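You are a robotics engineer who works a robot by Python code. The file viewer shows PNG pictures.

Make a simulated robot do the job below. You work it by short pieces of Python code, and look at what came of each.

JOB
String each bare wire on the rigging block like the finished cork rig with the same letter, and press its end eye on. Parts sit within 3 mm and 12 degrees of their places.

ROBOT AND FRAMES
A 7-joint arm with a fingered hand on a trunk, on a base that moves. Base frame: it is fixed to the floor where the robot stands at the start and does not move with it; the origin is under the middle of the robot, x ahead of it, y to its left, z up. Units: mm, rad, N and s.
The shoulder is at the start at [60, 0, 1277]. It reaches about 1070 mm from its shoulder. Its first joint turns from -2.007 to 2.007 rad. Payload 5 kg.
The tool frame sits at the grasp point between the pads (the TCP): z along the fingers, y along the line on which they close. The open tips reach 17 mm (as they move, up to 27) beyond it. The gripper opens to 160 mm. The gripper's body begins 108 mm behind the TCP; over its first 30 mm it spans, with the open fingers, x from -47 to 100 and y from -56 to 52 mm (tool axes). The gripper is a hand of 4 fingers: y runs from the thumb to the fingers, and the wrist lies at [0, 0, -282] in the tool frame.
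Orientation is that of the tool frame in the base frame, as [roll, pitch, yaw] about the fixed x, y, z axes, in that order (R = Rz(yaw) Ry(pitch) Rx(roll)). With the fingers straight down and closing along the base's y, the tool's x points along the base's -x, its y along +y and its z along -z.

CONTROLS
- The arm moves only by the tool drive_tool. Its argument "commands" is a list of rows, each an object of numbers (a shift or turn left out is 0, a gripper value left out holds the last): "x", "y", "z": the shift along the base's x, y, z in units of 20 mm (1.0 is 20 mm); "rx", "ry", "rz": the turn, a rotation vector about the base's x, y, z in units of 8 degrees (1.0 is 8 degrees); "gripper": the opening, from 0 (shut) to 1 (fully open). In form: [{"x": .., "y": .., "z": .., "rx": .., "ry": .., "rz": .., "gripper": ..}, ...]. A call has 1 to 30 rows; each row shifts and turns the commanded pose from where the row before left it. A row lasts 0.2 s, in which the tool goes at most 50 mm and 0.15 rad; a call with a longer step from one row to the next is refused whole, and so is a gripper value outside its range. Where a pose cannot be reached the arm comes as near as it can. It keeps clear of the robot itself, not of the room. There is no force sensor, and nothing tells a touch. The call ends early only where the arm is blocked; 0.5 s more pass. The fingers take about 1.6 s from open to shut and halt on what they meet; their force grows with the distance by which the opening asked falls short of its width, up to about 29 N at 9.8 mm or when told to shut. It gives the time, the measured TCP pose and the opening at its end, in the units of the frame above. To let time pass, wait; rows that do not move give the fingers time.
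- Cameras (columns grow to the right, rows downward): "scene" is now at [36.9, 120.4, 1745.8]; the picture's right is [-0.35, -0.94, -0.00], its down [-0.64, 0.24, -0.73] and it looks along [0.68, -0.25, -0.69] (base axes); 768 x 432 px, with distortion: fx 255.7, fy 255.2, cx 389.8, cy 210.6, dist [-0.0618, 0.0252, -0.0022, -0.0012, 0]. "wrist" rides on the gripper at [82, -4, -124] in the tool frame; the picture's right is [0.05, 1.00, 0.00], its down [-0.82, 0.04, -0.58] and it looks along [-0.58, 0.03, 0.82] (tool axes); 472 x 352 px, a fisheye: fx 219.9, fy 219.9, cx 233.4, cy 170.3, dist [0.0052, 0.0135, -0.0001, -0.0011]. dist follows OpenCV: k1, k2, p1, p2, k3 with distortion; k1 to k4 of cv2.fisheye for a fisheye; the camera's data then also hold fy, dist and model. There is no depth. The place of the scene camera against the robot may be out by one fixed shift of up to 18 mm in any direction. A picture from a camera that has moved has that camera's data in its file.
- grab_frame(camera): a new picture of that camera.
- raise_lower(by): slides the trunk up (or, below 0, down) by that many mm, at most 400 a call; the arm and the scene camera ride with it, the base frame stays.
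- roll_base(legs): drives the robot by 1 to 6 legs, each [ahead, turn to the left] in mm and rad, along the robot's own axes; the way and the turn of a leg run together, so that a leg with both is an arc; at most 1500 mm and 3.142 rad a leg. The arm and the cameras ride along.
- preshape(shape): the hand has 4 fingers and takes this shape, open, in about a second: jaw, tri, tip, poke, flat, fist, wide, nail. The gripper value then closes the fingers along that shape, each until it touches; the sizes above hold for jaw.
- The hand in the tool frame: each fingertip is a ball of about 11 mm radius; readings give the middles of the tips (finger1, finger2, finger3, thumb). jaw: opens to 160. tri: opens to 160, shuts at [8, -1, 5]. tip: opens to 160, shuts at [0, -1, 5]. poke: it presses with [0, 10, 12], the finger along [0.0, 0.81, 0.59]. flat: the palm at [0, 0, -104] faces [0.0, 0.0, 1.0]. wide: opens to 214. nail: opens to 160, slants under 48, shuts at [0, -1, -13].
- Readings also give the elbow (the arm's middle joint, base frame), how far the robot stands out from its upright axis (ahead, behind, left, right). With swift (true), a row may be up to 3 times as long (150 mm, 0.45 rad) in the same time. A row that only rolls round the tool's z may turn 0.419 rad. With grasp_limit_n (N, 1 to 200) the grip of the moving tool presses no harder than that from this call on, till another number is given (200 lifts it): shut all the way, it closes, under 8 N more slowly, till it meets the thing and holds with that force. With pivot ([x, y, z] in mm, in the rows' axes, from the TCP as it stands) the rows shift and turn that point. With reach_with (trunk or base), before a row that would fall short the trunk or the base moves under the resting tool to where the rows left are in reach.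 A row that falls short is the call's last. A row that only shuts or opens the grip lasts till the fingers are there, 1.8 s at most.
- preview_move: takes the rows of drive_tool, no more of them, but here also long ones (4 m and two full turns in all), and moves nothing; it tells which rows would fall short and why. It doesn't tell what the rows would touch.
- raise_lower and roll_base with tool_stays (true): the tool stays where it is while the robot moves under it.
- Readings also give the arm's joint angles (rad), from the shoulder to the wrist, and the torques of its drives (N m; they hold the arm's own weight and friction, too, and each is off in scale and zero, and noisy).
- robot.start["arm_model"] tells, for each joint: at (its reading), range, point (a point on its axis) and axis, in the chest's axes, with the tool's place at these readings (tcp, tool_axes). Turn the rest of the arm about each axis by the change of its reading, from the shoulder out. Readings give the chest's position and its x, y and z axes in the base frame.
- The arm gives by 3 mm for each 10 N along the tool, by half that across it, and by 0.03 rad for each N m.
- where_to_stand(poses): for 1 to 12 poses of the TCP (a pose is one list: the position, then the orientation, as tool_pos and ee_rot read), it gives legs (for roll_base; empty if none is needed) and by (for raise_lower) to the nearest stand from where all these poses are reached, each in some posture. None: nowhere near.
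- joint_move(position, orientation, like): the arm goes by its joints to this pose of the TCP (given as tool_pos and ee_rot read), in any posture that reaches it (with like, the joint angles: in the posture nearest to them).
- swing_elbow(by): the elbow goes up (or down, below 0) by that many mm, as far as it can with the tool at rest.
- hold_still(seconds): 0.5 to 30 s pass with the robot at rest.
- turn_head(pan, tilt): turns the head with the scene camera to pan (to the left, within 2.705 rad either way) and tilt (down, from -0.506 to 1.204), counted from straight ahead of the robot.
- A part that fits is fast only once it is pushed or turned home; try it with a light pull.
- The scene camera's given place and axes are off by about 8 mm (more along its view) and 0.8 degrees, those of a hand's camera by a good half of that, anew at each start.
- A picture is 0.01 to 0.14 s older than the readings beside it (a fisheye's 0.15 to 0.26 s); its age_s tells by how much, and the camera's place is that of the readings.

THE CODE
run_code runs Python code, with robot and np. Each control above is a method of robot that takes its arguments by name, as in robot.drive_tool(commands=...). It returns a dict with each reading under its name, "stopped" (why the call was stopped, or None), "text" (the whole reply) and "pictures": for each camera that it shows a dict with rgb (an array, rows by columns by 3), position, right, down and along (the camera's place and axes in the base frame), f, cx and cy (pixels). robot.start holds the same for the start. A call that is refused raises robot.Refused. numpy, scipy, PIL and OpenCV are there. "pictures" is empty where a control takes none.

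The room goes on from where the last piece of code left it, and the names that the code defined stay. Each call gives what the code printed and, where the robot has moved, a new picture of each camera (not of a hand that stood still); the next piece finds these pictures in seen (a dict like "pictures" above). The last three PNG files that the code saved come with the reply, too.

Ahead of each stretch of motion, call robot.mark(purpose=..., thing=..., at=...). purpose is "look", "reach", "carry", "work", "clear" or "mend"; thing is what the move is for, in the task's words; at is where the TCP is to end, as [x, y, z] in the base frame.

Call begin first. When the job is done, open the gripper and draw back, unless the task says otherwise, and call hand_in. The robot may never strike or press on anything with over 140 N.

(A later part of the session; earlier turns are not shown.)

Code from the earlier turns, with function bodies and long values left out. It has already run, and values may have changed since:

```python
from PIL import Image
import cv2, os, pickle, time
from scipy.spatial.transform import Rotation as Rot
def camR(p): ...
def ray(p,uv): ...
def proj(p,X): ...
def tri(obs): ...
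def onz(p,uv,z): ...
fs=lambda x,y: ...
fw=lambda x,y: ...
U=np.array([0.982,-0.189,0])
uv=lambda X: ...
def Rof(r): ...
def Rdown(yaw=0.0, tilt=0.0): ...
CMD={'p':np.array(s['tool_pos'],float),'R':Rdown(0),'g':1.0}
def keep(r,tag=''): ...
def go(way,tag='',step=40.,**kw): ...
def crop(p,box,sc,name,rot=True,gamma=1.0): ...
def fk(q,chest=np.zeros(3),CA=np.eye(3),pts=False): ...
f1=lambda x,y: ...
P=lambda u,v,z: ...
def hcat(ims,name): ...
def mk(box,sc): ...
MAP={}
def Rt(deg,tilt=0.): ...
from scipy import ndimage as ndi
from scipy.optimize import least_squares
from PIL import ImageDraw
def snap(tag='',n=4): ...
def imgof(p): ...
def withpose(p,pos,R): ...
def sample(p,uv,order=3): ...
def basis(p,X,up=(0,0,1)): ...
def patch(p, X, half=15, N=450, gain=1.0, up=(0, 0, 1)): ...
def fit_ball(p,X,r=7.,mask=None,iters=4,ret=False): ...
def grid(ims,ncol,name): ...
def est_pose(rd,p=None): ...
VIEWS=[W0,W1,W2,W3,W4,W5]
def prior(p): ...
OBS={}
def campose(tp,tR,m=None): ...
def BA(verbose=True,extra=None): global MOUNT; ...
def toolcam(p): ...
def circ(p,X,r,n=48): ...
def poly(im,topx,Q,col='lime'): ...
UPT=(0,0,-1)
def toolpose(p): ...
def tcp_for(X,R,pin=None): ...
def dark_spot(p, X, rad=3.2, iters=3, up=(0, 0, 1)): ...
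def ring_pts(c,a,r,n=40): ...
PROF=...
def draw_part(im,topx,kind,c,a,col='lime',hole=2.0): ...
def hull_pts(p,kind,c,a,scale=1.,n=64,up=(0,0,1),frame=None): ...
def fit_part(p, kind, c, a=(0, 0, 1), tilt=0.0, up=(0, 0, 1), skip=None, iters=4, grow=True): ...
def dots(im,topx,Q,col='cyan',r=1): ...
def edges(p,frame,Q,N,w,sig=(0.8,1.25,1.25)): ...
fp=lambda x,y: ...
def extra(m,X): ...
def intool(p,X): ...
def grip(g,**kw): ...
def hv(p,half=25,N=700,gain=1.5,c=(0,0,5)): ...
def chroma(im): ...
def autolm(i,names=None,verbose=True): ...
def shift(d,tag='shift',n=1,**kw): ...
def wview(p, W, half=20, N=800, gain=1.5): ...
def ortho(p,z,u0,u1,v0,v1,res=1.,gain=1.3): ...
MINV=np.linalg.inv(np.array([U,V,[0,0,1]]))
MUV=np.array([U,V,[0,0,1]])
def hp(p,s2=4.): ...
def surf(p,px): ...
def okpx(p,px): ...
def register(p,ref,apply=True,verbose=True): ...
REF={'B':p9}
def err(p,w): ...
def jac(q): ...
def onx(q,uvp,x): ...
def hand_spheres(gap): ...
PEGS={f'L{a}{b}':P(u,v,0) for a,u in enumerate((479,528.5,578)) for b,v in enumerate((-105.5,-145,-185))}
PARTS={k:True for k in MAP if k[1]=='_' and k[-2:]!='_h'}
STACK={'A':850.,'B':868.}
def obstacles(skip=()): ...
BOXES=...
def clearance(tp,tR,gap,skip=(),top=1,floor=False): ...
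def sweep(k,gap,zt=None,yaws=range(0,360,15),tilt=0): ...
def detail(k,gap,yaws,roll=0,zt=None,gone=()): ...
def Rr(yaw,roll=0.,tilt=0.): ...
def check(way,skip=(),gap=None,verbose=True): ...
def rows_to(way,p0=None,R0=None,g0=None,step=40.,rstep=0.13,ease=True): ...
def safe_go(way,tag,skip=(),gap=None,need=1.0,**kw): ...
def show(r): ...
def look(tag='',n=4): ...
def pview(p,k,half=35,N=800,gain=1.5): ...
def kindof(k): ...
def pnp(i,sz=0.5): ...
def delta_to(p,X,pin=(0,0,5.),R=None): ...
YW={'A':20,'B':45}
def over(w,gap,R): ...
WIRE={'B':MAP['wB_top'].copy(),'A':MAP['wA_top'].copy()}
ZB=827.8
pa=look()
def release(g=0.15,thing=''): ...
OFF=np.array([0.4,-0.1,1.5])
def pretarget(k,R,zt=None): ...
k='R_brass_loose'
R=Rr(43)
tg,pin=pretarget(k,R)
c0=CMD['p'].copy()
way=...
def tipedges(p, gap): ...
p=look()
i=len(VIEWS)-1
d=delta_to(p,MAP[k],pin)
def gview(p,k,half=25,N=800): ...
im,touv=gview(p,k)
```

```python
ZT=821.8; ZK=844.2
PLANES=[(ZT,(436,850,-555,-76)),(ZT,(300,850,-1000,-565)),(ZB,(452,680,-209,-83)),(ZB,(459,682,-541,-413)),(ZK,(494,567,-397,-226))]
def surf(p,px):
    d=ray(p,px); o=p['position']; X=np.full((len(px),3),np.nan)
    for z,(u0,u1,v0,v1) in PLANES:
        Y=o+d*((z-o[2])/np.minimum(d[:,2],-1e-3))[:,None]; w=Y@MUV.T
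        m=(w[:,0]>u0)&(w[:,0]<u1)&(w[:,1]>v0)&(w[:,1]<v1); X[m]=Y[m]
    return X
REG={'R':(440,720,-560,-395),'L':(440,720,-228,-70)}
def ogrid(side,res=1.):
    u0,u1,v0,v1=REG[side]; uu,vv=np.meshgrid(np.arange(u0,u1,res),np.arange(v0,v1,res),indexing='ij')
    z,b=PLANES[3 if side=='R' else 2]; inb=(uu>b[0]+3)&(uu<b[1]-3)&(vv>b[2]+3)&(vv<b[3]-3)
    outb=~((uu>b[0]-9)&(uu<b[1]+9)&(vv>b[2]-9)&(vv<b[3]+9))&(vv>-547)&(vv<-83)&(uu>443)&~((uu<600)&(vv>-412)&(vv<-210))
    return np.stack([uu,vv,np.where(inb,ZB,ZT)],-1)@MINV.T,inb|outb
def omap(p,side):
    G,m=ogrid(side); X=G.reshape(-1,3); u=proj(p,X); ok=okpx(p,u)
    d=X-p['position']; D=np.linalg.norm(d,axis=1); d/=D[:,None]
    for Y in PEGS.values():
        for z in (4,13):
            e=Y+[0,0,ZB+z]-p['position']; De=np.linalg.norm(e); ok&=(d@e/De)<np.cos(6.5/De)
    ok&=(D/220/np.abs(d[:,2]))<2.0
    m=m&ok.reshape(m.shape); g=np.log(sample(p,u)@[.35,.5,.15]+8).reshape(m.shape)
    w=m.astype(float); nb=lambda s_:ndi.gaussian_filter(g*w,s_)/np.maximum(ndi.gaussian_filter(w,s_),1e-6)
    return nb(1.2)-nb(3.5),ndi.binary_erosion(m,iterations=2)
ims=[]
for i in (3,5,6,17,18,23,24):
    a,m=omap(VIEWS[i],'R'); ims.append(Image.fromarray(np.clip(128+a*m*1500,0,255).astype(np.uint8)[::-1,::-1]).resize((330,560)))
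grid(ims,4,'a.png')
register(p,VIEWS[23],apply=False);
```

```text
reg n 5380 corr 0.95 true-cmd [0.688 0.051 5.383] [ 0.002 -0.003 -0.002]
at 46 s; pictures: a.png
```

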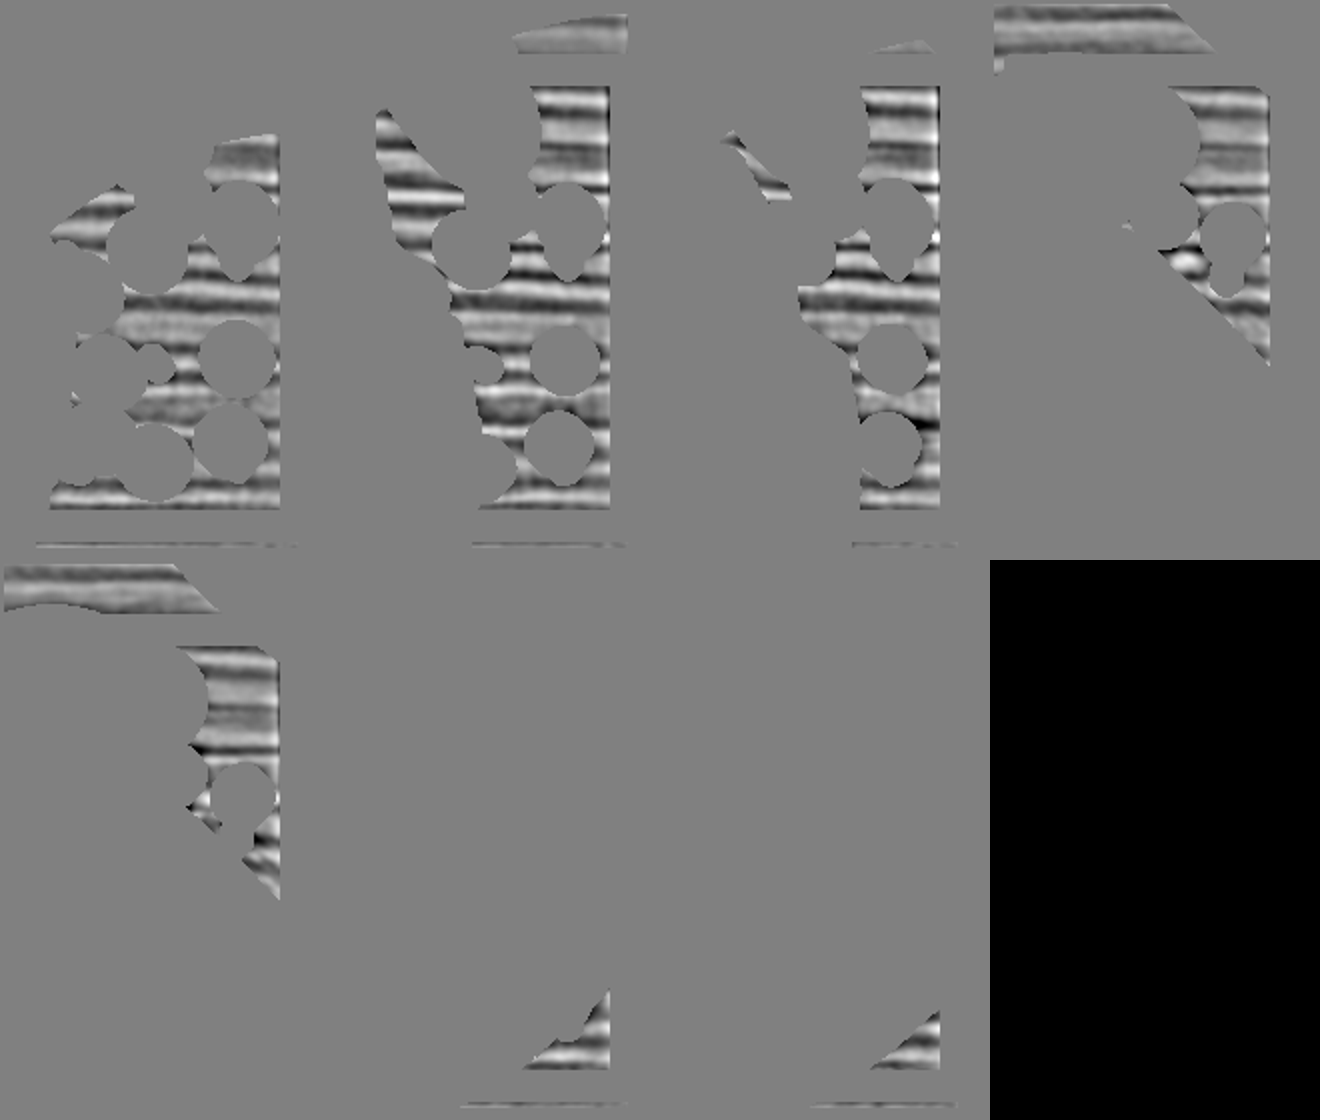

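```python
PALM=np.zeros((352,472),np.uint8); cv2.fillPoly(PALM,[np.array([(0,352),(0,290),(95,288),(175,298),(230,284),(310,288),(472,280),(472,352)],np.int32)],1)
def handmask(p):
    if 'hm' in p: return p['hm']
    gap=max(p['cmd_g']*160,14) if 'cmd_g' in p else p['read']['finger_gap']
    q=toolcam(p); S=hand_spheres(gap); S=S[S[:,4]<3]
    if 'PXD' not in globals():
        gx,gy=np.meshgrid(np.arange(472),np.arange(352)); globals()['PXD']=ray(q,np.c_[gx.ravel(),gy.ravel()]).astype(np.float32)
    m=PALM.ravel()>0
    for x,y,z,rr,t in S[::2].tolist()+S[S[:,2]>0].tolist():
        e=np.array([x,y,z])-q['position']; D=np.linalg.norm(e); m=m|((PXD@(e/D).astype(np.float32))>np.cos(np.arcsin(min((rr+(3.5 if z<0 else 2))/D,.99))))
    gx,gy=np.meshgrid(np.arange(472),np.arange(352)); m=m.reshape(352,472)|(np.hypot(gx-233,gy-170)>228)
    p['hm']=m; return m
def visible(p,X,parts):
    u=proj(p,X); ix=np.clip(u.round().astype(int),0,[471,351])
    ok=(u[:,0]>4)&(u[:,0]<467)&(u[:,1]>4)&~handmask(p)[ix[:,1],ix[:,0]]
    d=X-p['position']; D=np.linalg.norm(d,axis=1); d/=D[:,None]
    ob=[(MAP[k],13 if 'disc' in k else 10.5) for k in parts if 'cork' not in k]+[(MAP[k]+[0,0,12],7) for k in parts if 'eye' in k]
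    ob+=[(MAP[k]-[0,0,z],rr) for k in parts if 'cork' in k for z,rr in ((3,22),(15,22),(30,20),(45,15),(58,10))]
    ob+=[(Y+[0,0,ZB+z],rr) for Y in PEGS.values() for z,rr in ((3,5.5),(12,4))]
    ob+=[(np.r_[WIRE[w][:2],z],4 if z>STACK[w]+5 else 10) for w in 'AB' for z in range(850,1035,5)]
    for Y,rr in ob:
        e=Y-p['position']; De=np.linalg.norm(e); ok&=(d@e/De)<np.cos(rr/De)
    return u,ok&((D/220/np.abs(d[:,2]))<1.9)
def omap(p,side,parts=None):
    parts=[k for k in PARTS if PARTS[k]] if parts is None else parts
    G,m=ogrid(side); u,ok=visible(p,G.reshape(-1,3),parts)
    m=m&ok.reshape(m.shape); g=np.log(sample(p,u)@[.35,.5,.15]+8).reshape(m.shape)
    w=m.astype(float); nb=lambda s_:ndi.gaussian_filter(g*w,s_)/np.maximum(ndi.gaussian_filter(w,s_),1e-6)
    return nb(1.2)-nb(3.0),ndi.binary_erosion(m,iterations=2)
ALLP=list(PARTS); ims=[]; OM={}
for i in (3,4,5,6,9,17,18,19,23,24):
    OM[i]=omap(VIEWS[i],'R',ALLP if i<7 else [k for k in ALLP if k!='R_brass_peg'] if i<19 else None); a,m=OM[i]
    ims.append(Image.fromarray(np.clip(128+a*m*1800,0,255).astype(np.uint8)[::-1,::-1]).resize((248,420)))
grid(ims,5,'a.png')
```

```text
at 46 s; pictures: a.png
```

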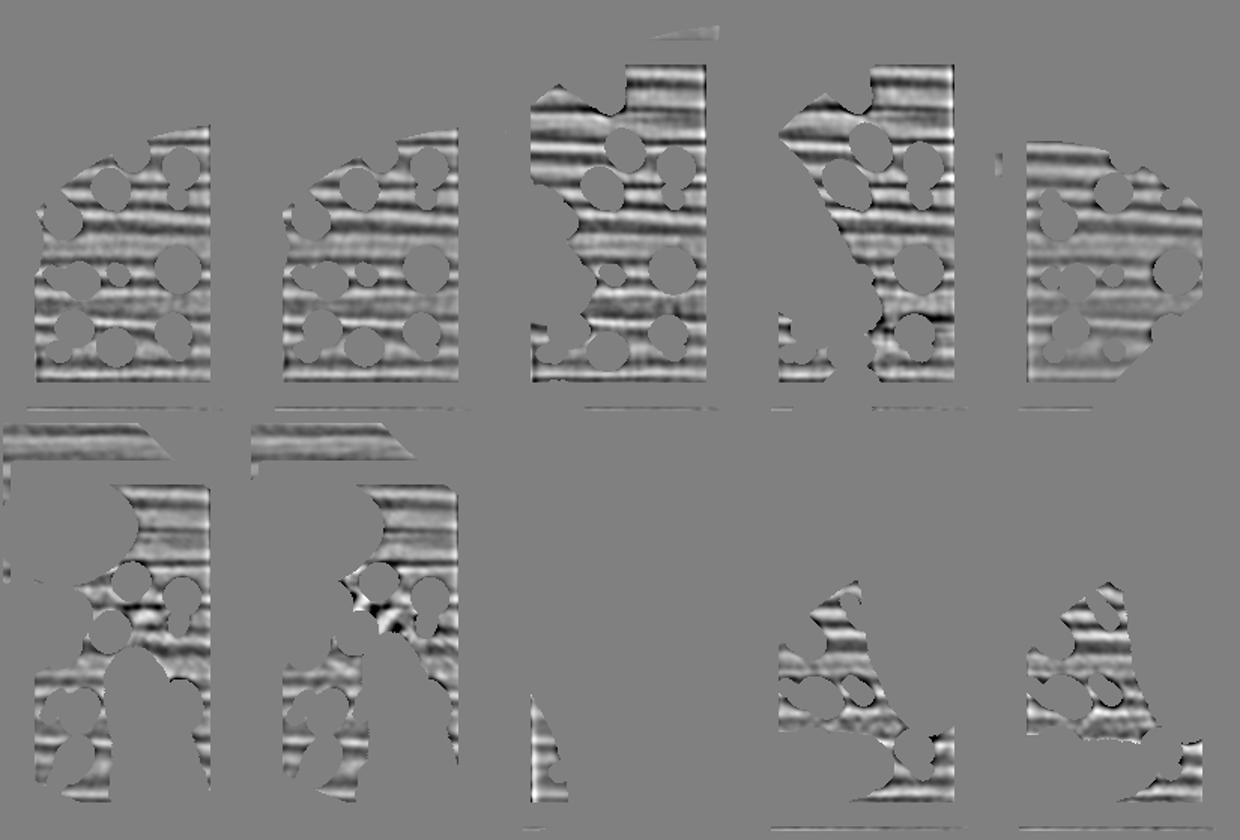

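```python
def makeref(L):
    A=np.array([np.where(m,a,np.nan) for a,m in L]); import warnings
    with warnings.catch_warnings():
        warnings.simplefilter('ignore'); r_=np.nanmedian(A,0)
    return np.nan_to_num(r_),np.isfinite(r_)
GR={'R':makeref([OM[i] for i in (3,4,5,6,17)])}
def grain_obs(p,side,om=None):
    a,m=om or omap(p,side); ra,rm=GR[side]; G,_=ogrid(side); out=[]
    sh=np.arange(-3.5,3.6,.25); RS=[ndi.shift(ra,(-s_,0),order=1) for s_ in sh]; mm=m&ndi.binary_erosion(rm,np.ones((7,1)))
    for i0 in range(0,a.shape[0]-20,16):
        for j0 in range(0,a.shape[1]-10,16):
            sl=np.s_[i0:i0+26,j0:j0+18]; w=mm[sl]
            if w.sum()<170: continue
            x=a[sl][w]; cc=np.array([np.corrcoef(x,r_[sl][w])[0,1] for r_ in RS]); j=np.nanargmax(cc)
            if cc[j]<.8 or j in(0,len(sh)-1): continue
            s_=sh[j]+.25*.5*(cc[j-1]-cc[j+1])/(cc[j-1]+cc[j+1]-2*cc[j]); X=G[sl][w]; X=X[np.argmin(np.linalg.norm(X-X.mean(0),axis=1))]
            out.append((proj(p,X),X[2],X@U+s_))
    return out
def pnp(i,side=None,sz=0.9,apply=True,om=None):
    p=VIEWS[i]; ks=[k for ii,k in OBS if ii==i and k in MAP]; tp0,tR0=p['prior']
    X=np.array([MAP[k] for k in ks]).reshape(-1,3); u=np.array([OBS[i,k][0] for k in ks]).reshape(-1,2); sg=np.array([OBS[i,k][1]+.15 for k in ks])[:,None]
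    g=grain_obs(p,side,om) if side else []
    if g: gu=np.array([x[0] for x in g]); gz=np.array([x[1] for x in g]); gU=np.array([x[2] for x in g]); dc=ray(p,gu).reshape(-1,3)@camR(p)
    cam=lambda x:withpose(p,*campose(tp0+x[:3],Rot.from_rotvec(x[3:]).as_matrix()@tR0))
    def ge(c):
        if not g: return np.zeros(0)
        d=dc@camR(c).T; return (c['position']+d*((gz-c['position'][2])/d[:,2])[:,None])@U-gU
    def f(x):
        c=cam(x); e=np.r_[((proj(c,X).reshape(-1,2)-u)/sg).ravel() if len(ks) else np.zeros(0),ge(c)/0.4]
        return np.r_[x[:3]/[1,1,sz],x[3:]/.002,np.sign(e)*np.sqrt(2*2.25*(np.sqrt(1+e*e/2.25)-1))]
    o=least_squares(f,np.zeros(6),x_scale=[1,1,1,.003,.003,.003]); c=cam(o.x); sd=np.sqrt(np.diag(np.linalg.inv(o.jac.T@o.jac)))
    if apply:
        for k in ('position','right','down','along'): p[k]=c[k]
    print(i,'pnp n',len(ks),len(g),'true-cmd',(toolpose(c)[0]-p['cmd'][0]).round(2),'sdz %.2f'%sd[2],'rms',np.sqrt(((proj(c,X).reshape(-1,2)-u)**2).mean()).round(2) if len(ks) else None,np.sqrt((ge(c)**2).mean()).round(2) if g else None)
for i in (5,6,17,18): pnp(i,'R',apply=False,om=OM[i])
for i in (23,24): pnp(i,'R')
p=VIEWS[24]; print(intool(p,MAP[k]))
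```

```text
5 pnp n 14 73 true-cmd [-0.15  0.02  1.84] sdz 0.26 rms 0.31 0.16
6 pnp n 7 55 true-cmd [ 0.89 -0.96  1.35] sdz 0.25 rms 0.43 0.14
17 pnp n 8 54 true-cmd [ 0.58 -0.47  0.2 ] sdz 0.14 rms 0.25 0.17
18 pnp n 9 46 true-cmd [ 1.41 -0.06  1.84] sdz 0.13 rms 0.28 0.17
23 pnp n 2 19 true-cmd [-0.98  0.91  0.77] sdz 0.44 rms 0.19 0.14
24 pnp n 3 20 true-cmd [0.52 0.43 4.35] sdz 0.40 rms 0.32 0.32
[ 0.492  1.287 13.298]
at 46 s; pictures: none, as the robot has not moved
```

```python
for i in (17,18,23,24): print(i,VIEWS[i]['read']['joint torques'],VIEWS[i]['read']['fingertips'])
print(clearance(*toolpose(p),20,skip=[k],top=6,floor=True))
ims=[]
for n in ['R00','R01','R02','R10','R11','R20','R21','R22']:
    for i in (2,4,5,6,9,18,19,24):
        X=PEGS[n]+[0,0,ZB+8]; im,topx,_=patch(VIEWS[i],X,12,180,1.5)
        poly(im,topx,ring_pts(X,[0,0,1],2.7),'cyan'); dots(im,topx,[X+[0,0,8],X-[0,0,8]],'cyan'); ImageDraw.Draw(im).text((2,2),f'{n} v{i}'); ims.append(im)
grid(ims,8,'a.png')
```

```text
17 [-0.4, -38.05, -4.82, -6.17, 0.36, -0.26, 0.13] [[30.9, 121.3, -11.9], [-0.1, 22.4, 6.7], [-29.9, 124.4, -13.8], [0.3, -24.1, 4.6]]
18 [-0.58, -39.41, -5.02, -5.59, 0.34, -0.32, 0.17] [[30.9, 121.3, -11.9], [-0.1, 22.4, 6.7], [-29.9, 124.4, -13.8], [0.3, -24.1, 4.6]]
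23 [0.18, -35.12, -8.26, -4.12, 0.36, -0.28, 0.19] [[30.3, 125.1, -15.1], [-0.3, 21.4, 5.7], [-30.2, 125.4, -14.6], [0.3, -22.8, 4.0]]
24 [0.33, -32.6, -8.2, -4.21, 0.24, -0.26, 0.09] [[30.3, 125.1, -15.1], [-0.3, 21.4, 5.7], [-30.2, 125.4, -14.6], [0.2, -22.7, 4.2]]
[(4.1, 'Rboard', 'finger'), (4.7, 'R_disc', 'thumb'), (5.6, 'R02', 'finger'), (5.7, 'R02', 'finger'), (5.9, 'R01', 'finger'), (8.1, 'R01', 'finger')]
at 46 s; pictures: a.png
```

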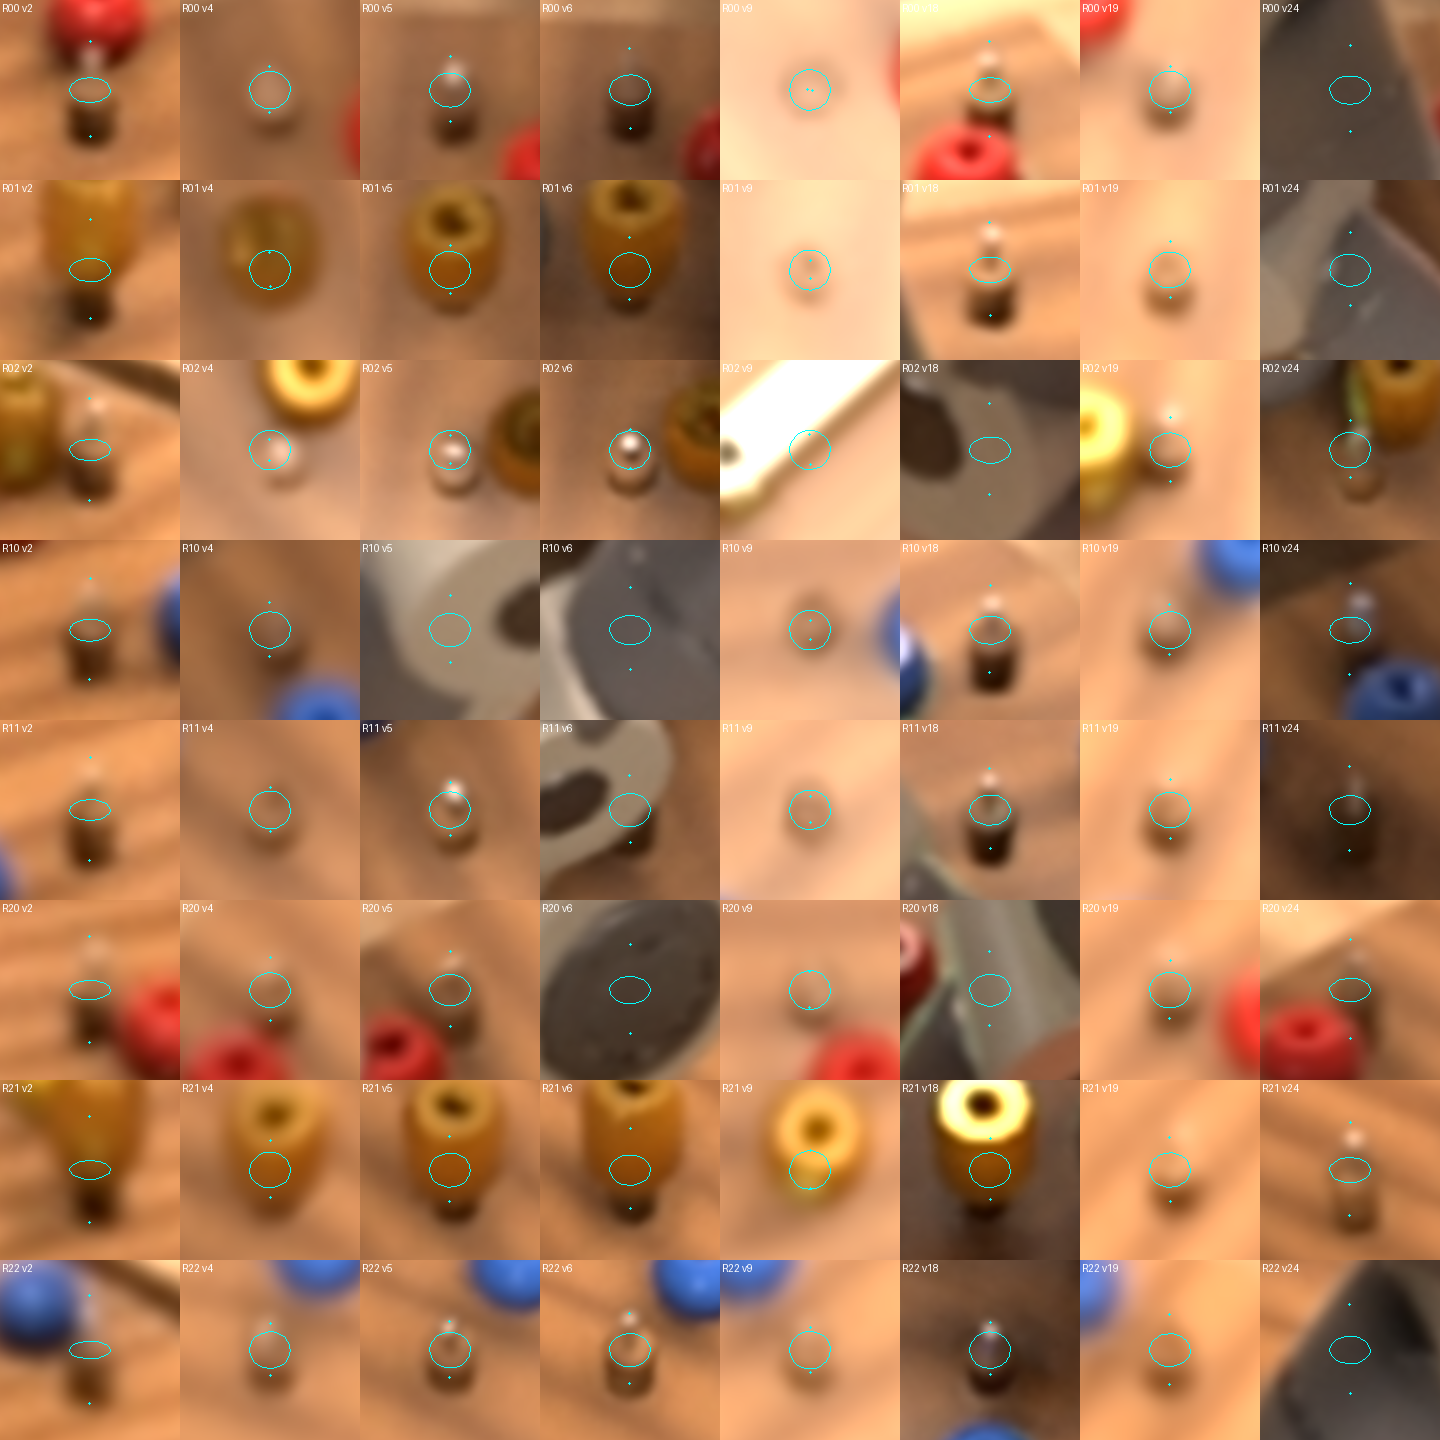

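```python
_,touv=gview(p,k); u=touv(375,472); MAP[k]=onz(p,u,835.7); print(uv(MAP[k]))
PEGS['R02']=PEGS['R02']+P(0.6,-0.6,0)
d=delta_to(p,MAP[k],pin+[0,0.2,0.4])
r=shift(d,n=1); p=look(); i=len(VIEWS)-1; autolm(i); pnp(i,'R'); d=delta_to(p,MAP[k],pin); tipedges(p,21.5)
im,touv=gview(p,k); im.save('a.png')
```

```text
centre px [380. 473.]
[ 496.726 -511.915  835.7  ]
part in tool [ 0.49  1.6  13.23] move [-1.14  0.92 -3.07]
t 46.4 pos [391.4, -598.4, 845.6] gap 21.1 stopped None q [0.15, 1.211, -0.747, 1.587, 0.843, 0.935, 2.012]
log 26
view 25 meas-cmd [ 0.9 -0.7  4.2] [-6.5 -6.2 -0.1]
25 [('R_red_b', array([ 0.4, -0.6])), ('R_blue_f', array([ 1.2, -0.8]))]
25 pnp n 2 18 true-cmd [ 1.28 -1.15  3.82] sdz 0.42 rms 0.35 0.26
part in tool [-0.25  2.01  9.62] move [-0.87  1.83  0.13]
pads [ 7.66 -7.6 ] mid 0.03
centre px [369. 433.]
at 47 s; pictures: scene, wrist, a.png
```

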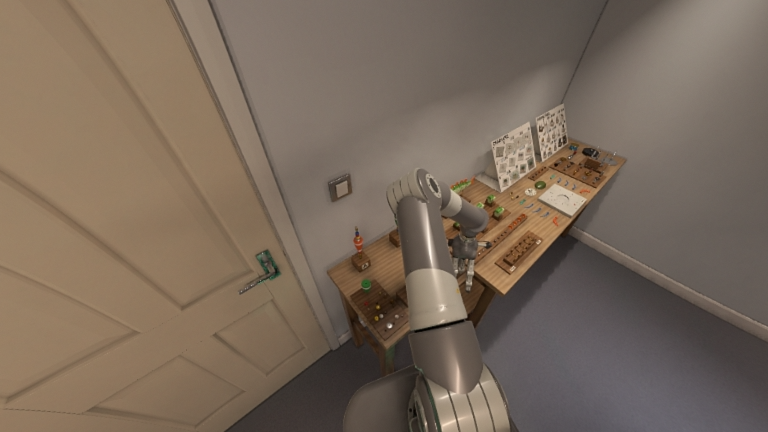

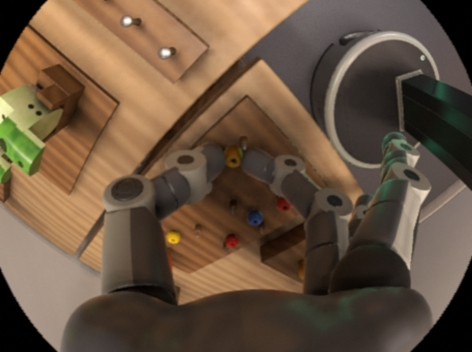

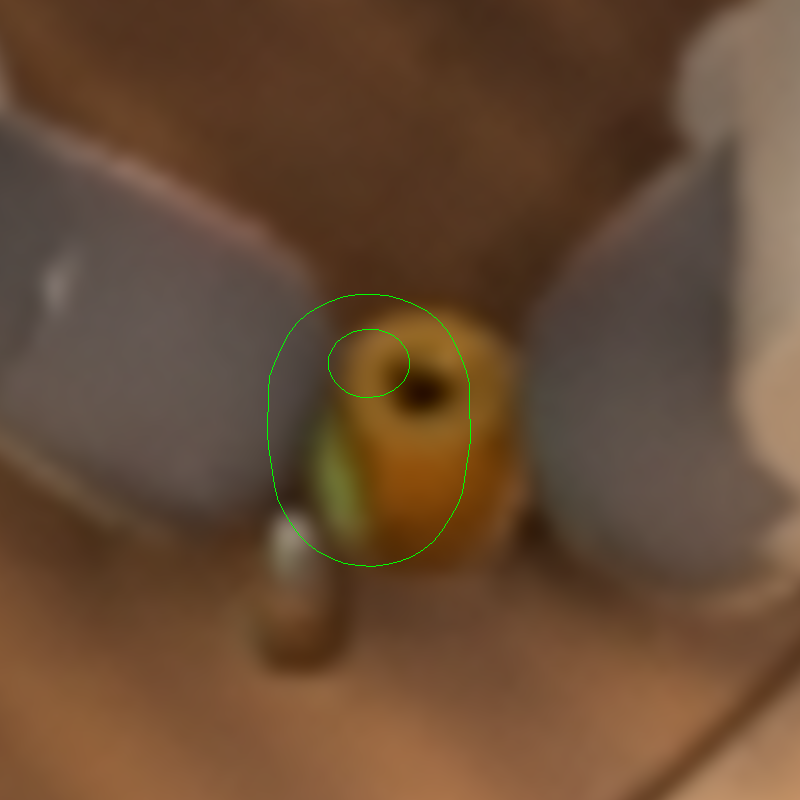

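```python
print(r['joint torques'],r['fingertips']); p25=p
r=grip(0.0,grasp_limit_n=7); pc=look(); PARTS[k]=False
robot.mark(purpose='carry',thing='brass weight onto wire A',at=list(WIRE['A']+[0,0,25]))
r=shift([0,0,30],n=4); pl=look(); print(r['fingertips'])
grid([hv(pp,20,500)[1] for pp in (p25,pc,pl)],3,'a.png')
```

```text
[2.13, -29.07, -7.06, -2.08, -0.28, -0.1, 0.16] [[30.0, 122.4, -13.0], [-0.5, 17.1, 4.4], [-30.6, 122.3, -12.5], [1.0, -21.2, 3.2]]
t 47.4 pos [390.7, -597.0, 848.2] gap 9.7 stopped None q [0.15, 1.211, -0.75, 1.583, 0.834, 0.944, 2.016]
[-0.3, 15.9, 7.2] [0.2, -19.0, 4.2]
view 26 meas-cmd [0.7 0.2 6.3] [-3.7 -3.4 -1.8]
t 48.7 pos [390.8, -596.3, 871.4] gap 9.4 stopped None q [0.131, 1.166, -0.775, 1.611, 0.794, 0.976, 2.021]
log 28
view 27 meas-cmd [0.3 1.2 0.4] [ 1.6 -1.3 -2.2]
[[29.3, 115.0, -6.2], [-0.5, 15.2, 6.9], [-29.9, 107.8, -1.9], [0.3, -17.1, 3.9]]
at 49 s; pictures: scene, wrist, a.png
```

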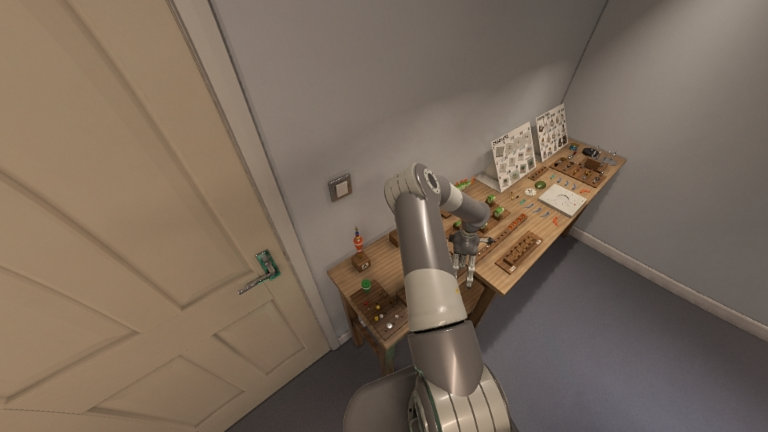

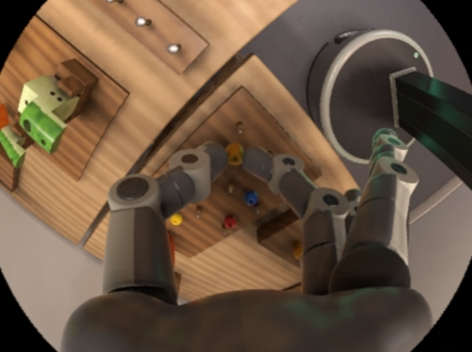

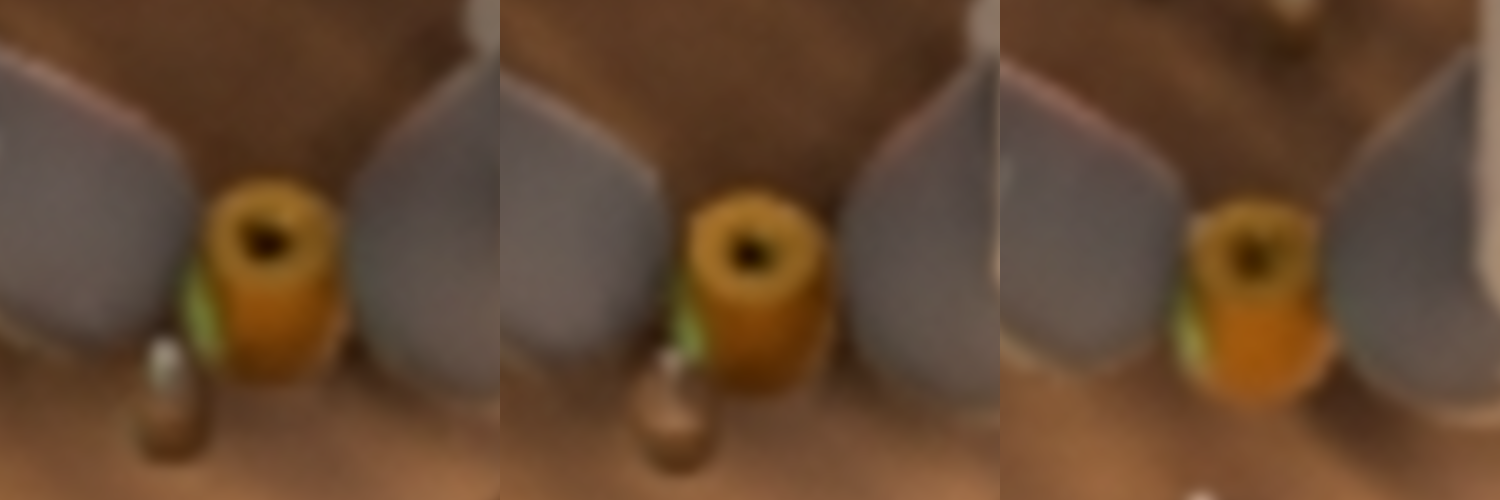

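```python
for i in (26,27): autolm(i); 
PARTS[k]=True; VIEWS[26]['prior']=(VIEWS[26]['meas'][0]+[0,0,.5],VIEWS[26]['meas'][1]); pp=VIEWS[26]; pos,R_=campose(*pp['prior']); pp['position']=pos; pp['right'],pp['down'],pp['along']=R_.T
autolm(26); pnp(26,'R',sz=2); PARTS[k]=False; pnp(27,'R')
print(toolpose(pc)[0],toolpose(p25)[0],toolpose(VIEWS[24])[0])
_,_,_,touv=hv(pc,20,500); X=onz(pc,touv(253,292),835.7); c=intool(pc,X); print(c)
HELD=dict(kind='brass',c=c+[0,-0.1,0.5],a=np.array([0,0,-1.]))
ims=[]
for pp in (pc,pl):
    q,im,topx,touv=hv(pp,20,700); draw_part(im,topx,'brass',c if pp is pc else HELD['c'],HELD['a'],hole=2.5); poly(im,topx,circ(q,[0,17.3,7],11),'red'); poly(im,topx,circ(q,[0,-19.3,4.2],13),'red'); ims.append(im)
grid(ims,2,'a.png')
```

```text
26 [('R_red_b', array([ 0.4, -1.2])), ('R_blue_f', array([ 1.2, -1.8]))]
27 [('R_yel', array([ 0.1, -0.1])), ('R_red_b', array([-0.7,  0.7])), ('R_blue_f', array([0.3, 0.3]))]
26 [('R_yel', array([ 1.1, -0.5])), ('R_red_b', array([0.4, 1.6])), ('R_blue_f', array([1.4, 1.1]))]
26 pnp n 3 11 true-cmd [ 0.59 -0.92  6.32] sdz 0.52 rms 0.69 0.24
27 pnp n 3 13 true-cmd [0.11 0.42 1.23] sdz 0.44 rms 0.37 0.25
[ 391.131 -598.089  847.835] [ 391.821 -598.314  845.336] [ 392.203 -597.654  848.937]
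[-0.389 -0.219 12.137]
at 49 s; pictures: a.png
```

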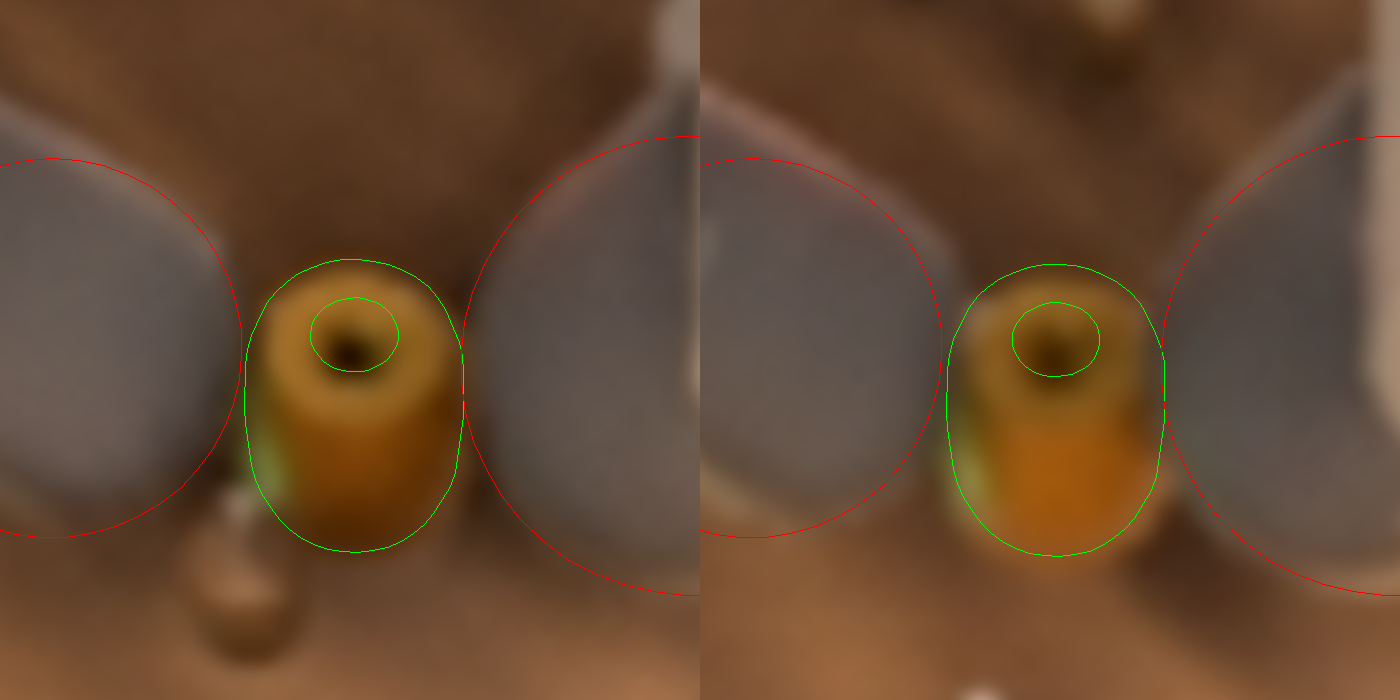

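```python
_,_,_,touv=hv(pl,20,700); uvh=touv(355,423); _,_,_,touv=hv(pc,20,700); uvc=touv(354,412)
def extra(m,X):
    zb=[X[k][2] for k in ['R_blue_b','R_red_b','R_blue_f','R_red_f','L_white']]
    zc=[X[k][2] for k in ['LbFL','LbFR','RbFL','RbFR','RbBL']]
    return np.r_[(np.array(zb)-835.9)/0.25,(np.array(zc)-np.mean(zc))/0.4,(X['wA_top']-X['wA_base'])[:2]/.7,(X['wB_top']-X['wB_base'])[:2]/.7,(X['wA_top'][2]-X['wB_top'][2])/.5,(X['wA_base'][2]-X['wB_base'][2])/.3,(X['R_brass_peg'][2]-X['R_brass_b'][2])/.3]
for kk in list(OBS):
    if kk[0] in (24,25,26): del OBS[kk]
old=dict(MAP); names=BA(extra=extra,verbose=False)
for kk in names:
    if kk[1]=='_' or kk[0]=='w': print(f'{kk:14s}',uv(MAP[kk]).round(1),(MAP[kk]-old[kk]).round(1))
WIRE={'B':MAP['wB_top'].copy(),'A':MAP['wA_top'].copy()}
ZB=830.; ZT=824.; ZK=846.2
for n,b in list(BOXES.items()):
    if n[1:]=='board': BOXES[n]=b[:5]+(ZB,)
BOXES['block']=BOXES['block'][:5]+(847,); BOXES['table']=BOXES['table'][:5]+(824,); BOXES['table2']=BOXES['table2'][:5]+(824,)
PLANES=[(ZT,(436,850,-555,-76)),(ZT,(300,850,-1000,-565)),(ZB,(452,680,-209,-83)),(ZB,(459,682,-541,-413)),(ZK,(494,567,-397,-226))]
for i in (3,4,5,6,17): OM[i]=omap(VIEWS[i],'R',ALLP if i<7 else [k for k in ALLP if k!='R_brass_peg'])
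GR={'R':makeref([OM[i] for i in (3,4,5,6,17)])}
pp=VIEWS[26]; pos,R_=campose(*pp['prior']); pp['position']=pos; pp['right'],pp['down'],pp['along']=R_.T
autolm(26); pnp(26,'R',sz=2)
for i in (5,6,9,16,17,18,19,23,27): print(i,(toolpose(VIEWS[i])[0]-VIEWS[i]['cmd'][0]).round(1))
c=intool(pc,onz(pc,uvc,838.)); q=toolcam(pl); c2=onz(q,uvh,c[2]+0.6); print(c,c2,toolpose(pc)[0])
HELD=dict(kind='brass',c=c2,a=np.array([0,0,-1.]))
```

```text
mount [ 2.776 -2.089 -6.641 -0.003  0.005 -0.01 ] sd [0.451 0.474 0.519 0.001 0.001 0.002] cost 170.09070728593883 n 330
R_yel          [ 613.9 -484.7  837.5] [0.  0.2 1.5]
R_blue_b       [ 603.8 -516.8  836.2] [0.1 0.2 1.7]
R_red_b        [ 570.5 -439.8  835.7] [-0.   0.1  2.1]
R_blue_f       [ 530.4 -451.7  835.9] [0.  0.1 1.8]
R_red_f        [ 499.3 -447.5  835.6] [0.  0.  1.9]
L_red          [ 602.3 -111.6  835.3] [-0.3  0.1  1.5]
L_yel_side     [ 561.  -137.9  836.6] [-0.3  0.   1.6]
L_yel_peg      [ 527.4 -106.   843.6] [-0.3 -0.   1.5]
L_white_side   [ 526.4 -126.4  836.3] [-0.3 -0.   1.5]
L_white        [ 489.3 -169.4  835.9] [-0.3 -0.2  1.8]
L_cork         [ 643.6 -142.4  894.7] [-0.3  0.1  1.5]
L_disc         [ 482.2 -130.6  832.4] [-0.2 -0.   1.5]
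L_brass        [ 546.6 -192.   837.5] [-0.2 -0.   1.6]
L_eye1         [ 577.4 -185.8  844.7] [-0.2  0.   1.6]
L_eye2         [ 605.4 -178.9  835.6] [-0.3  0.1  1.6]
R_cork         [ 649.8 -472.9  897.3] [-0.   0.3  1.7]
R_brass_b      [ 585.7 -474.   845.5] [-0.   0.2  1.8]
R_disc         [ 536.4 -515.5  840.3] [0.1 0.2 1.8]
R_brass_peg    [ 486.  -477.2  845.5] [0.1 0.  1.8]
R_brass_loose  [ 496.6 -512.1  837.4] [-0.2 -0.1  1.7]
wA_base        [ 530.2 -261.7  848.3] [-0.1 -0.   1.6]
wB_base        [ 532.6 -361.1  848.3] [-0.   0.   1.7]
wA_top         [ 530.1 -261.5 1028.9] [-0.1  0.   1.6]
wB_top         [ 532.4 -360.7 1028.6] [0.  0.  1.6]
R_disc_h       [ 536.1 -515.5  843.5] [0.1 0.2 1.7]
26 [('R_yel', array([ 1. , -0.6])), ('R_red_b', array([0.4, 1.2])), ('R_blue_f', array([1.4, 0.9]))]
26 pnp n 3 11 true-cmd [ 0.72 -0.82  6.6 ] sdz 0.52 rms 0.59 0.22
5 [0.1 0.1 1.6]
6 [ 0.6 -1.1  2.2]
9 [0.4 0.6 0.9]
16 [ 0.2 -0.2  1.6]
17 [ 0.4 -0.3  0.5]
18 [1.2 0.2 1.7]
19 [-0.  -0.2  2.3]
23 [-0.2  1.1  0.7]
27 [0.3 0.5 1.4]
[ 0.002 -0.284 10.119] [ 0.396 -0.376 10.719] [ 391.258 -597.987  848.117]
at 49 s; pictures: none, as the robot has not moved
```

```python
PROF['brass']=[(-7.5,5.0),(-6.8,5.8),(-4.5,6.35),(0,6.5),(4.5,6.35),(6.8,5.8),(7.5,5.0)]
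OFF=np.array([0.3,0.1,1.5])
R=Rr(YW['A']); t=over('A',13,R); c0=CMD['p'].copy()
way=[(c0+[0,0,25],None,0,25),(P(485,-480,985),Rr(40),0,45),(P(492,-420,1066),Rr(35),0,45),(P(520,-330,1072),Rr(28),0,45),(t+[0,0,14]+P(0,-3,0),R,0,36),(t,R,0,8)]
r=safe_go(way,'over A',gap=13); p=look(); register(p,REF['A']); d=err(p,'A')
im,corr=wview(p,WIRE['A']); im.save('a.png')
```

```text
clear [(14.2, 'R02', 'finger'), (36.4, 'R02', 'finger'), (62.5, 'wireB', 'finger'), (26.1, 'wireB', 'thumb'), (27.5, 'wireA', 'finger'), (18.4, 'wireA', 'finger')]
t 52.0 pos [470.7, -358.5, 1059.6] gap 8.2 stopped None q [-0.749, 0.742, -1.255, 2.169, 0.616, 1.105, 2.69]
log 29
view 28 meas-cmd [ 0.1 -0.8  1.2] [ 2.   3.4 -1.8]
reg n 9866 corr 0.99 true-cmd [-0.073 -0.499  2.142] [ 0.001  0.002 -0.002]
wire-bore [  0.41    0.575 -13.642] tool [-0.52  0.48 13.64] axis [ 0.002 -0.001  1.   ]
gap 13.64 goal px [400. 521.]
at 52 s; pictures: scene, wrist, a.png
```

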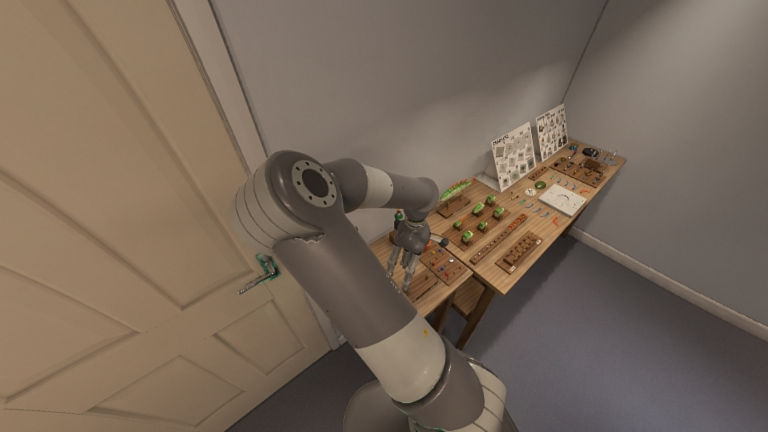

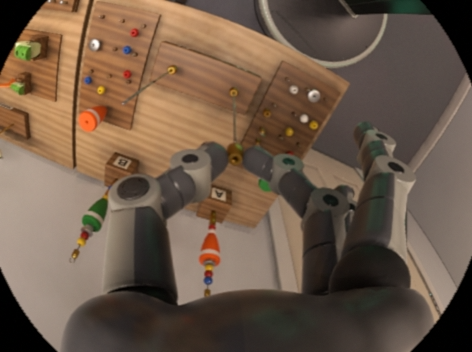

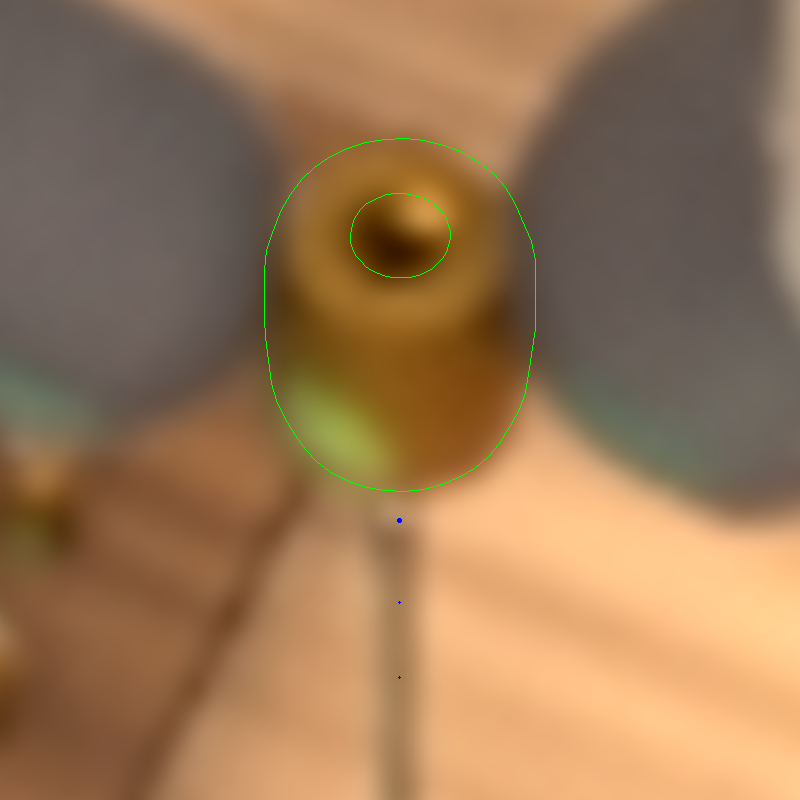

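```python
HELD['c']=HELD['c']+[0.3,0.3,0.3]
def step(w,gap,n=2,gain=1.0):
    global p,d
    shift([d[0]*gain,d[1]*gain,d[2]+gap],n=n); p=look(); register(p,REF[w]); d=err(p,w); return p
d=err(p,'A'); p0=step('A',3.0)
if np.hypot(d[0],d[1])<1.1:
    p1=step('A',-6,n=3); grid([wview(pp,WIRE['A'],20,500)[0] for pp in (p0,p1)],2,'a.png')
```

```text
wire-bore [  0.756   0.329 -13.343] tool [-0.82  0.18 13.34] axis [ 0.002 -0.001  1.   ]
t 52.8 pos [472.7, -355.0, 1048.4] gap 8.6 stopped None q [-0.737, 0.759, -1.229, 2.175, 0.651, 1.086, 2.679]
log 30
view 29 meas-cmd [1.1 1.5 0.4] [3.  3.7 0.4]
reg n 9826 corr 0.99 true-cmd [ 0.363 -0.072  1.986] [ 0.002  0.003 -0.001]
wire-bore [-0.417 -0.447 -2.845] tool [ 0.48 -0.38  2.84] axis [ 0.003 -0.002  1.   ]
t 53.6 pos [472.7, -355.4, 1040.8] gap 8.6 stopped None q [-0.714, 0.759, -1.197, 2.178, 0.667, 1.058, 2.683]
log 31
view 30 meas-cmd [0.7 1.6 0.5] [ 3.1  4.  -0.5]
reg n 9702 corr 0.99 true-cmd [0.062 0.538 3.036] [ 0.002  0.003 -0.001]
wire-bore [ 0.295 -0.604  4.95 ] tool [-0.18 -0.63 -4.95] axis [ 0.003 -0.002  1.   ]
gap 2.84 goal px [250. 264.]
gap -4.95 goal px [250. 216.]
at 54 s; pictures: scene, wrist, a.png
```

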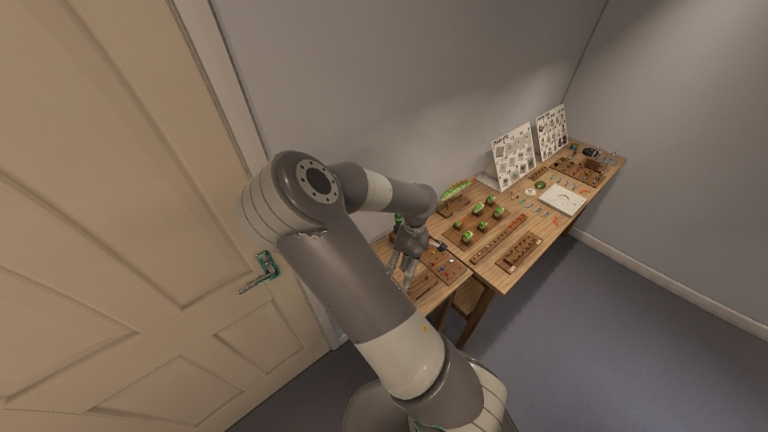

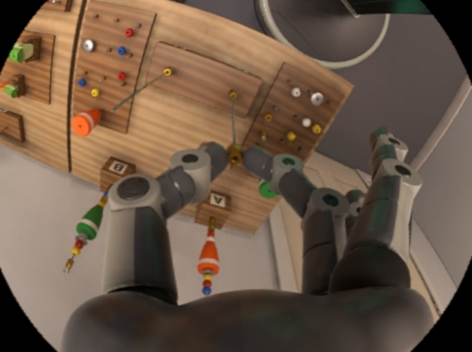

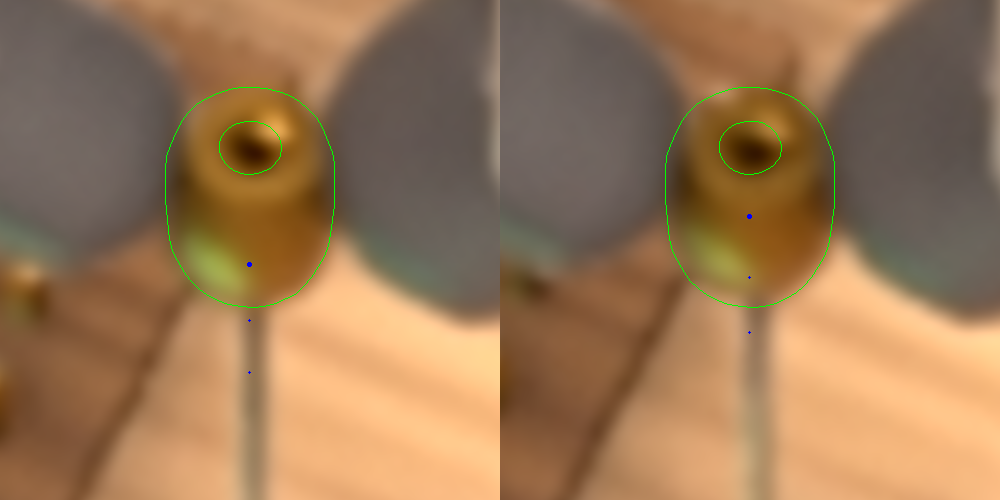

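```python
r=shift([d[0]*.5,d[1]*.5,-18],n=3); pa=look()
hv(pa,20,400)[1].save('a.png')
def pretarget(k,R,clear=0.5):
    tg=MAP[k]-R@[0,0,5.]
    low=min((R@[0,19,6.6])[2]-11,(R@[0,-21,4.2])[2]-13)
    tg[2]=max(tg[2],ZB+clear-low)
    pin=R.T@(MAP[k]-tg); return tg-OFF,pin
def detail(k,gap,yaws,roll=2,gone=(),lim=0):
    for y in yaws:
        R=Rr(y,roll); tp=pretarget(k,R)[0]+OFF
        own=[n for n,X in PEGS.items() if np.linalg.norm(X[:2]-MAP[k][:2])<3]
        c=sorted(sum([clearance(tp+[0,0,dz],R,gap,skip=[k]+own+list(gone),top=8) for dz in (0,15,40,100)],[])); seen_=[];o=[]
        for x in c:
            if x[1] not in seen_ and x[0]<7: seen_.append(x[1]); o.append(f'{x[0]:.0f} {x[1]}/{x[2]}')
        if not c or c[0][0]>lim: print('  ',y,'; '.join(o[:4]))
for k in ['R_blue_f','R_blue_b','R_yel','R_red_f','R_red_b','L_brass']:
    print(k); detail(k,21,range(0,360,10),lim=0.5)
```

```text
t 54.7 pos [472.1, -357.4, 1022.8] gap 9.1 stopped None q [-0.681, 0.789, -1.155, 2.178, 0.721, 1.03, 2.658]
log 32
view 31 meas-cmd [0.2 0.1 1.4] [2.5 4.2 0.8]
R_blue_f
   50 1 R_red_f/finger; 2 R11/thumb; 7 R10/finger
   120 1 R_red_b/thumb; 3 R10/thumb; 3 R_red_f/finger
   300 1 R_red_f/thumb; 4 R10/finger; 4 R_red_b/finger
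   310 1 R10/finger; 5 R_red_f/thumb; 6 R_red_b/finger
R_blue_b
   10 1 R_yel/finger
   20 4 R_yel/finger; 6 R21/finger
   30 5 R22/finger; 6 R21/finger
   40 2 R22/finger
R_yel
   20 2 R_blue_b/thumb; 4 stackB/spare
   30 6 R21/finger; 6 R_blue_b/thumb
   40 2 R21/finger; 3 R_cork/thumb
   190 1 R_blue_b/finger; 5 fish/spare
   200 4 R_blue_b/finger; 6 fish/spare
   210 4 R21/thumb
R_red_f
   10 2 R00/finger; 4 wireB/spare; 4 R01/thumb
   130 1 R10/thumb; 2 R01/finger; 5 R_blue_f/thumb
   180 2 R01/finger; 4 strip/spare; 4 R00/thumb
   190 2 R00/thumb; 3 strip/spare; 6 R01/finger
R_red_b
   160 3 R20/thumb
   170 5 R20/thumb; 7 block/thumb
   180 4 R21/finger; 5 block/thumb
   190 1 R21/finger; 5 block/thumb
   330 1 R20/finger
   340 3 R20/finger
   350 6 wireB/spare; 6 R20/finger; 7 R21/thumb
L_brass
at 55 s; pictures: scene, wrist, a.png
```

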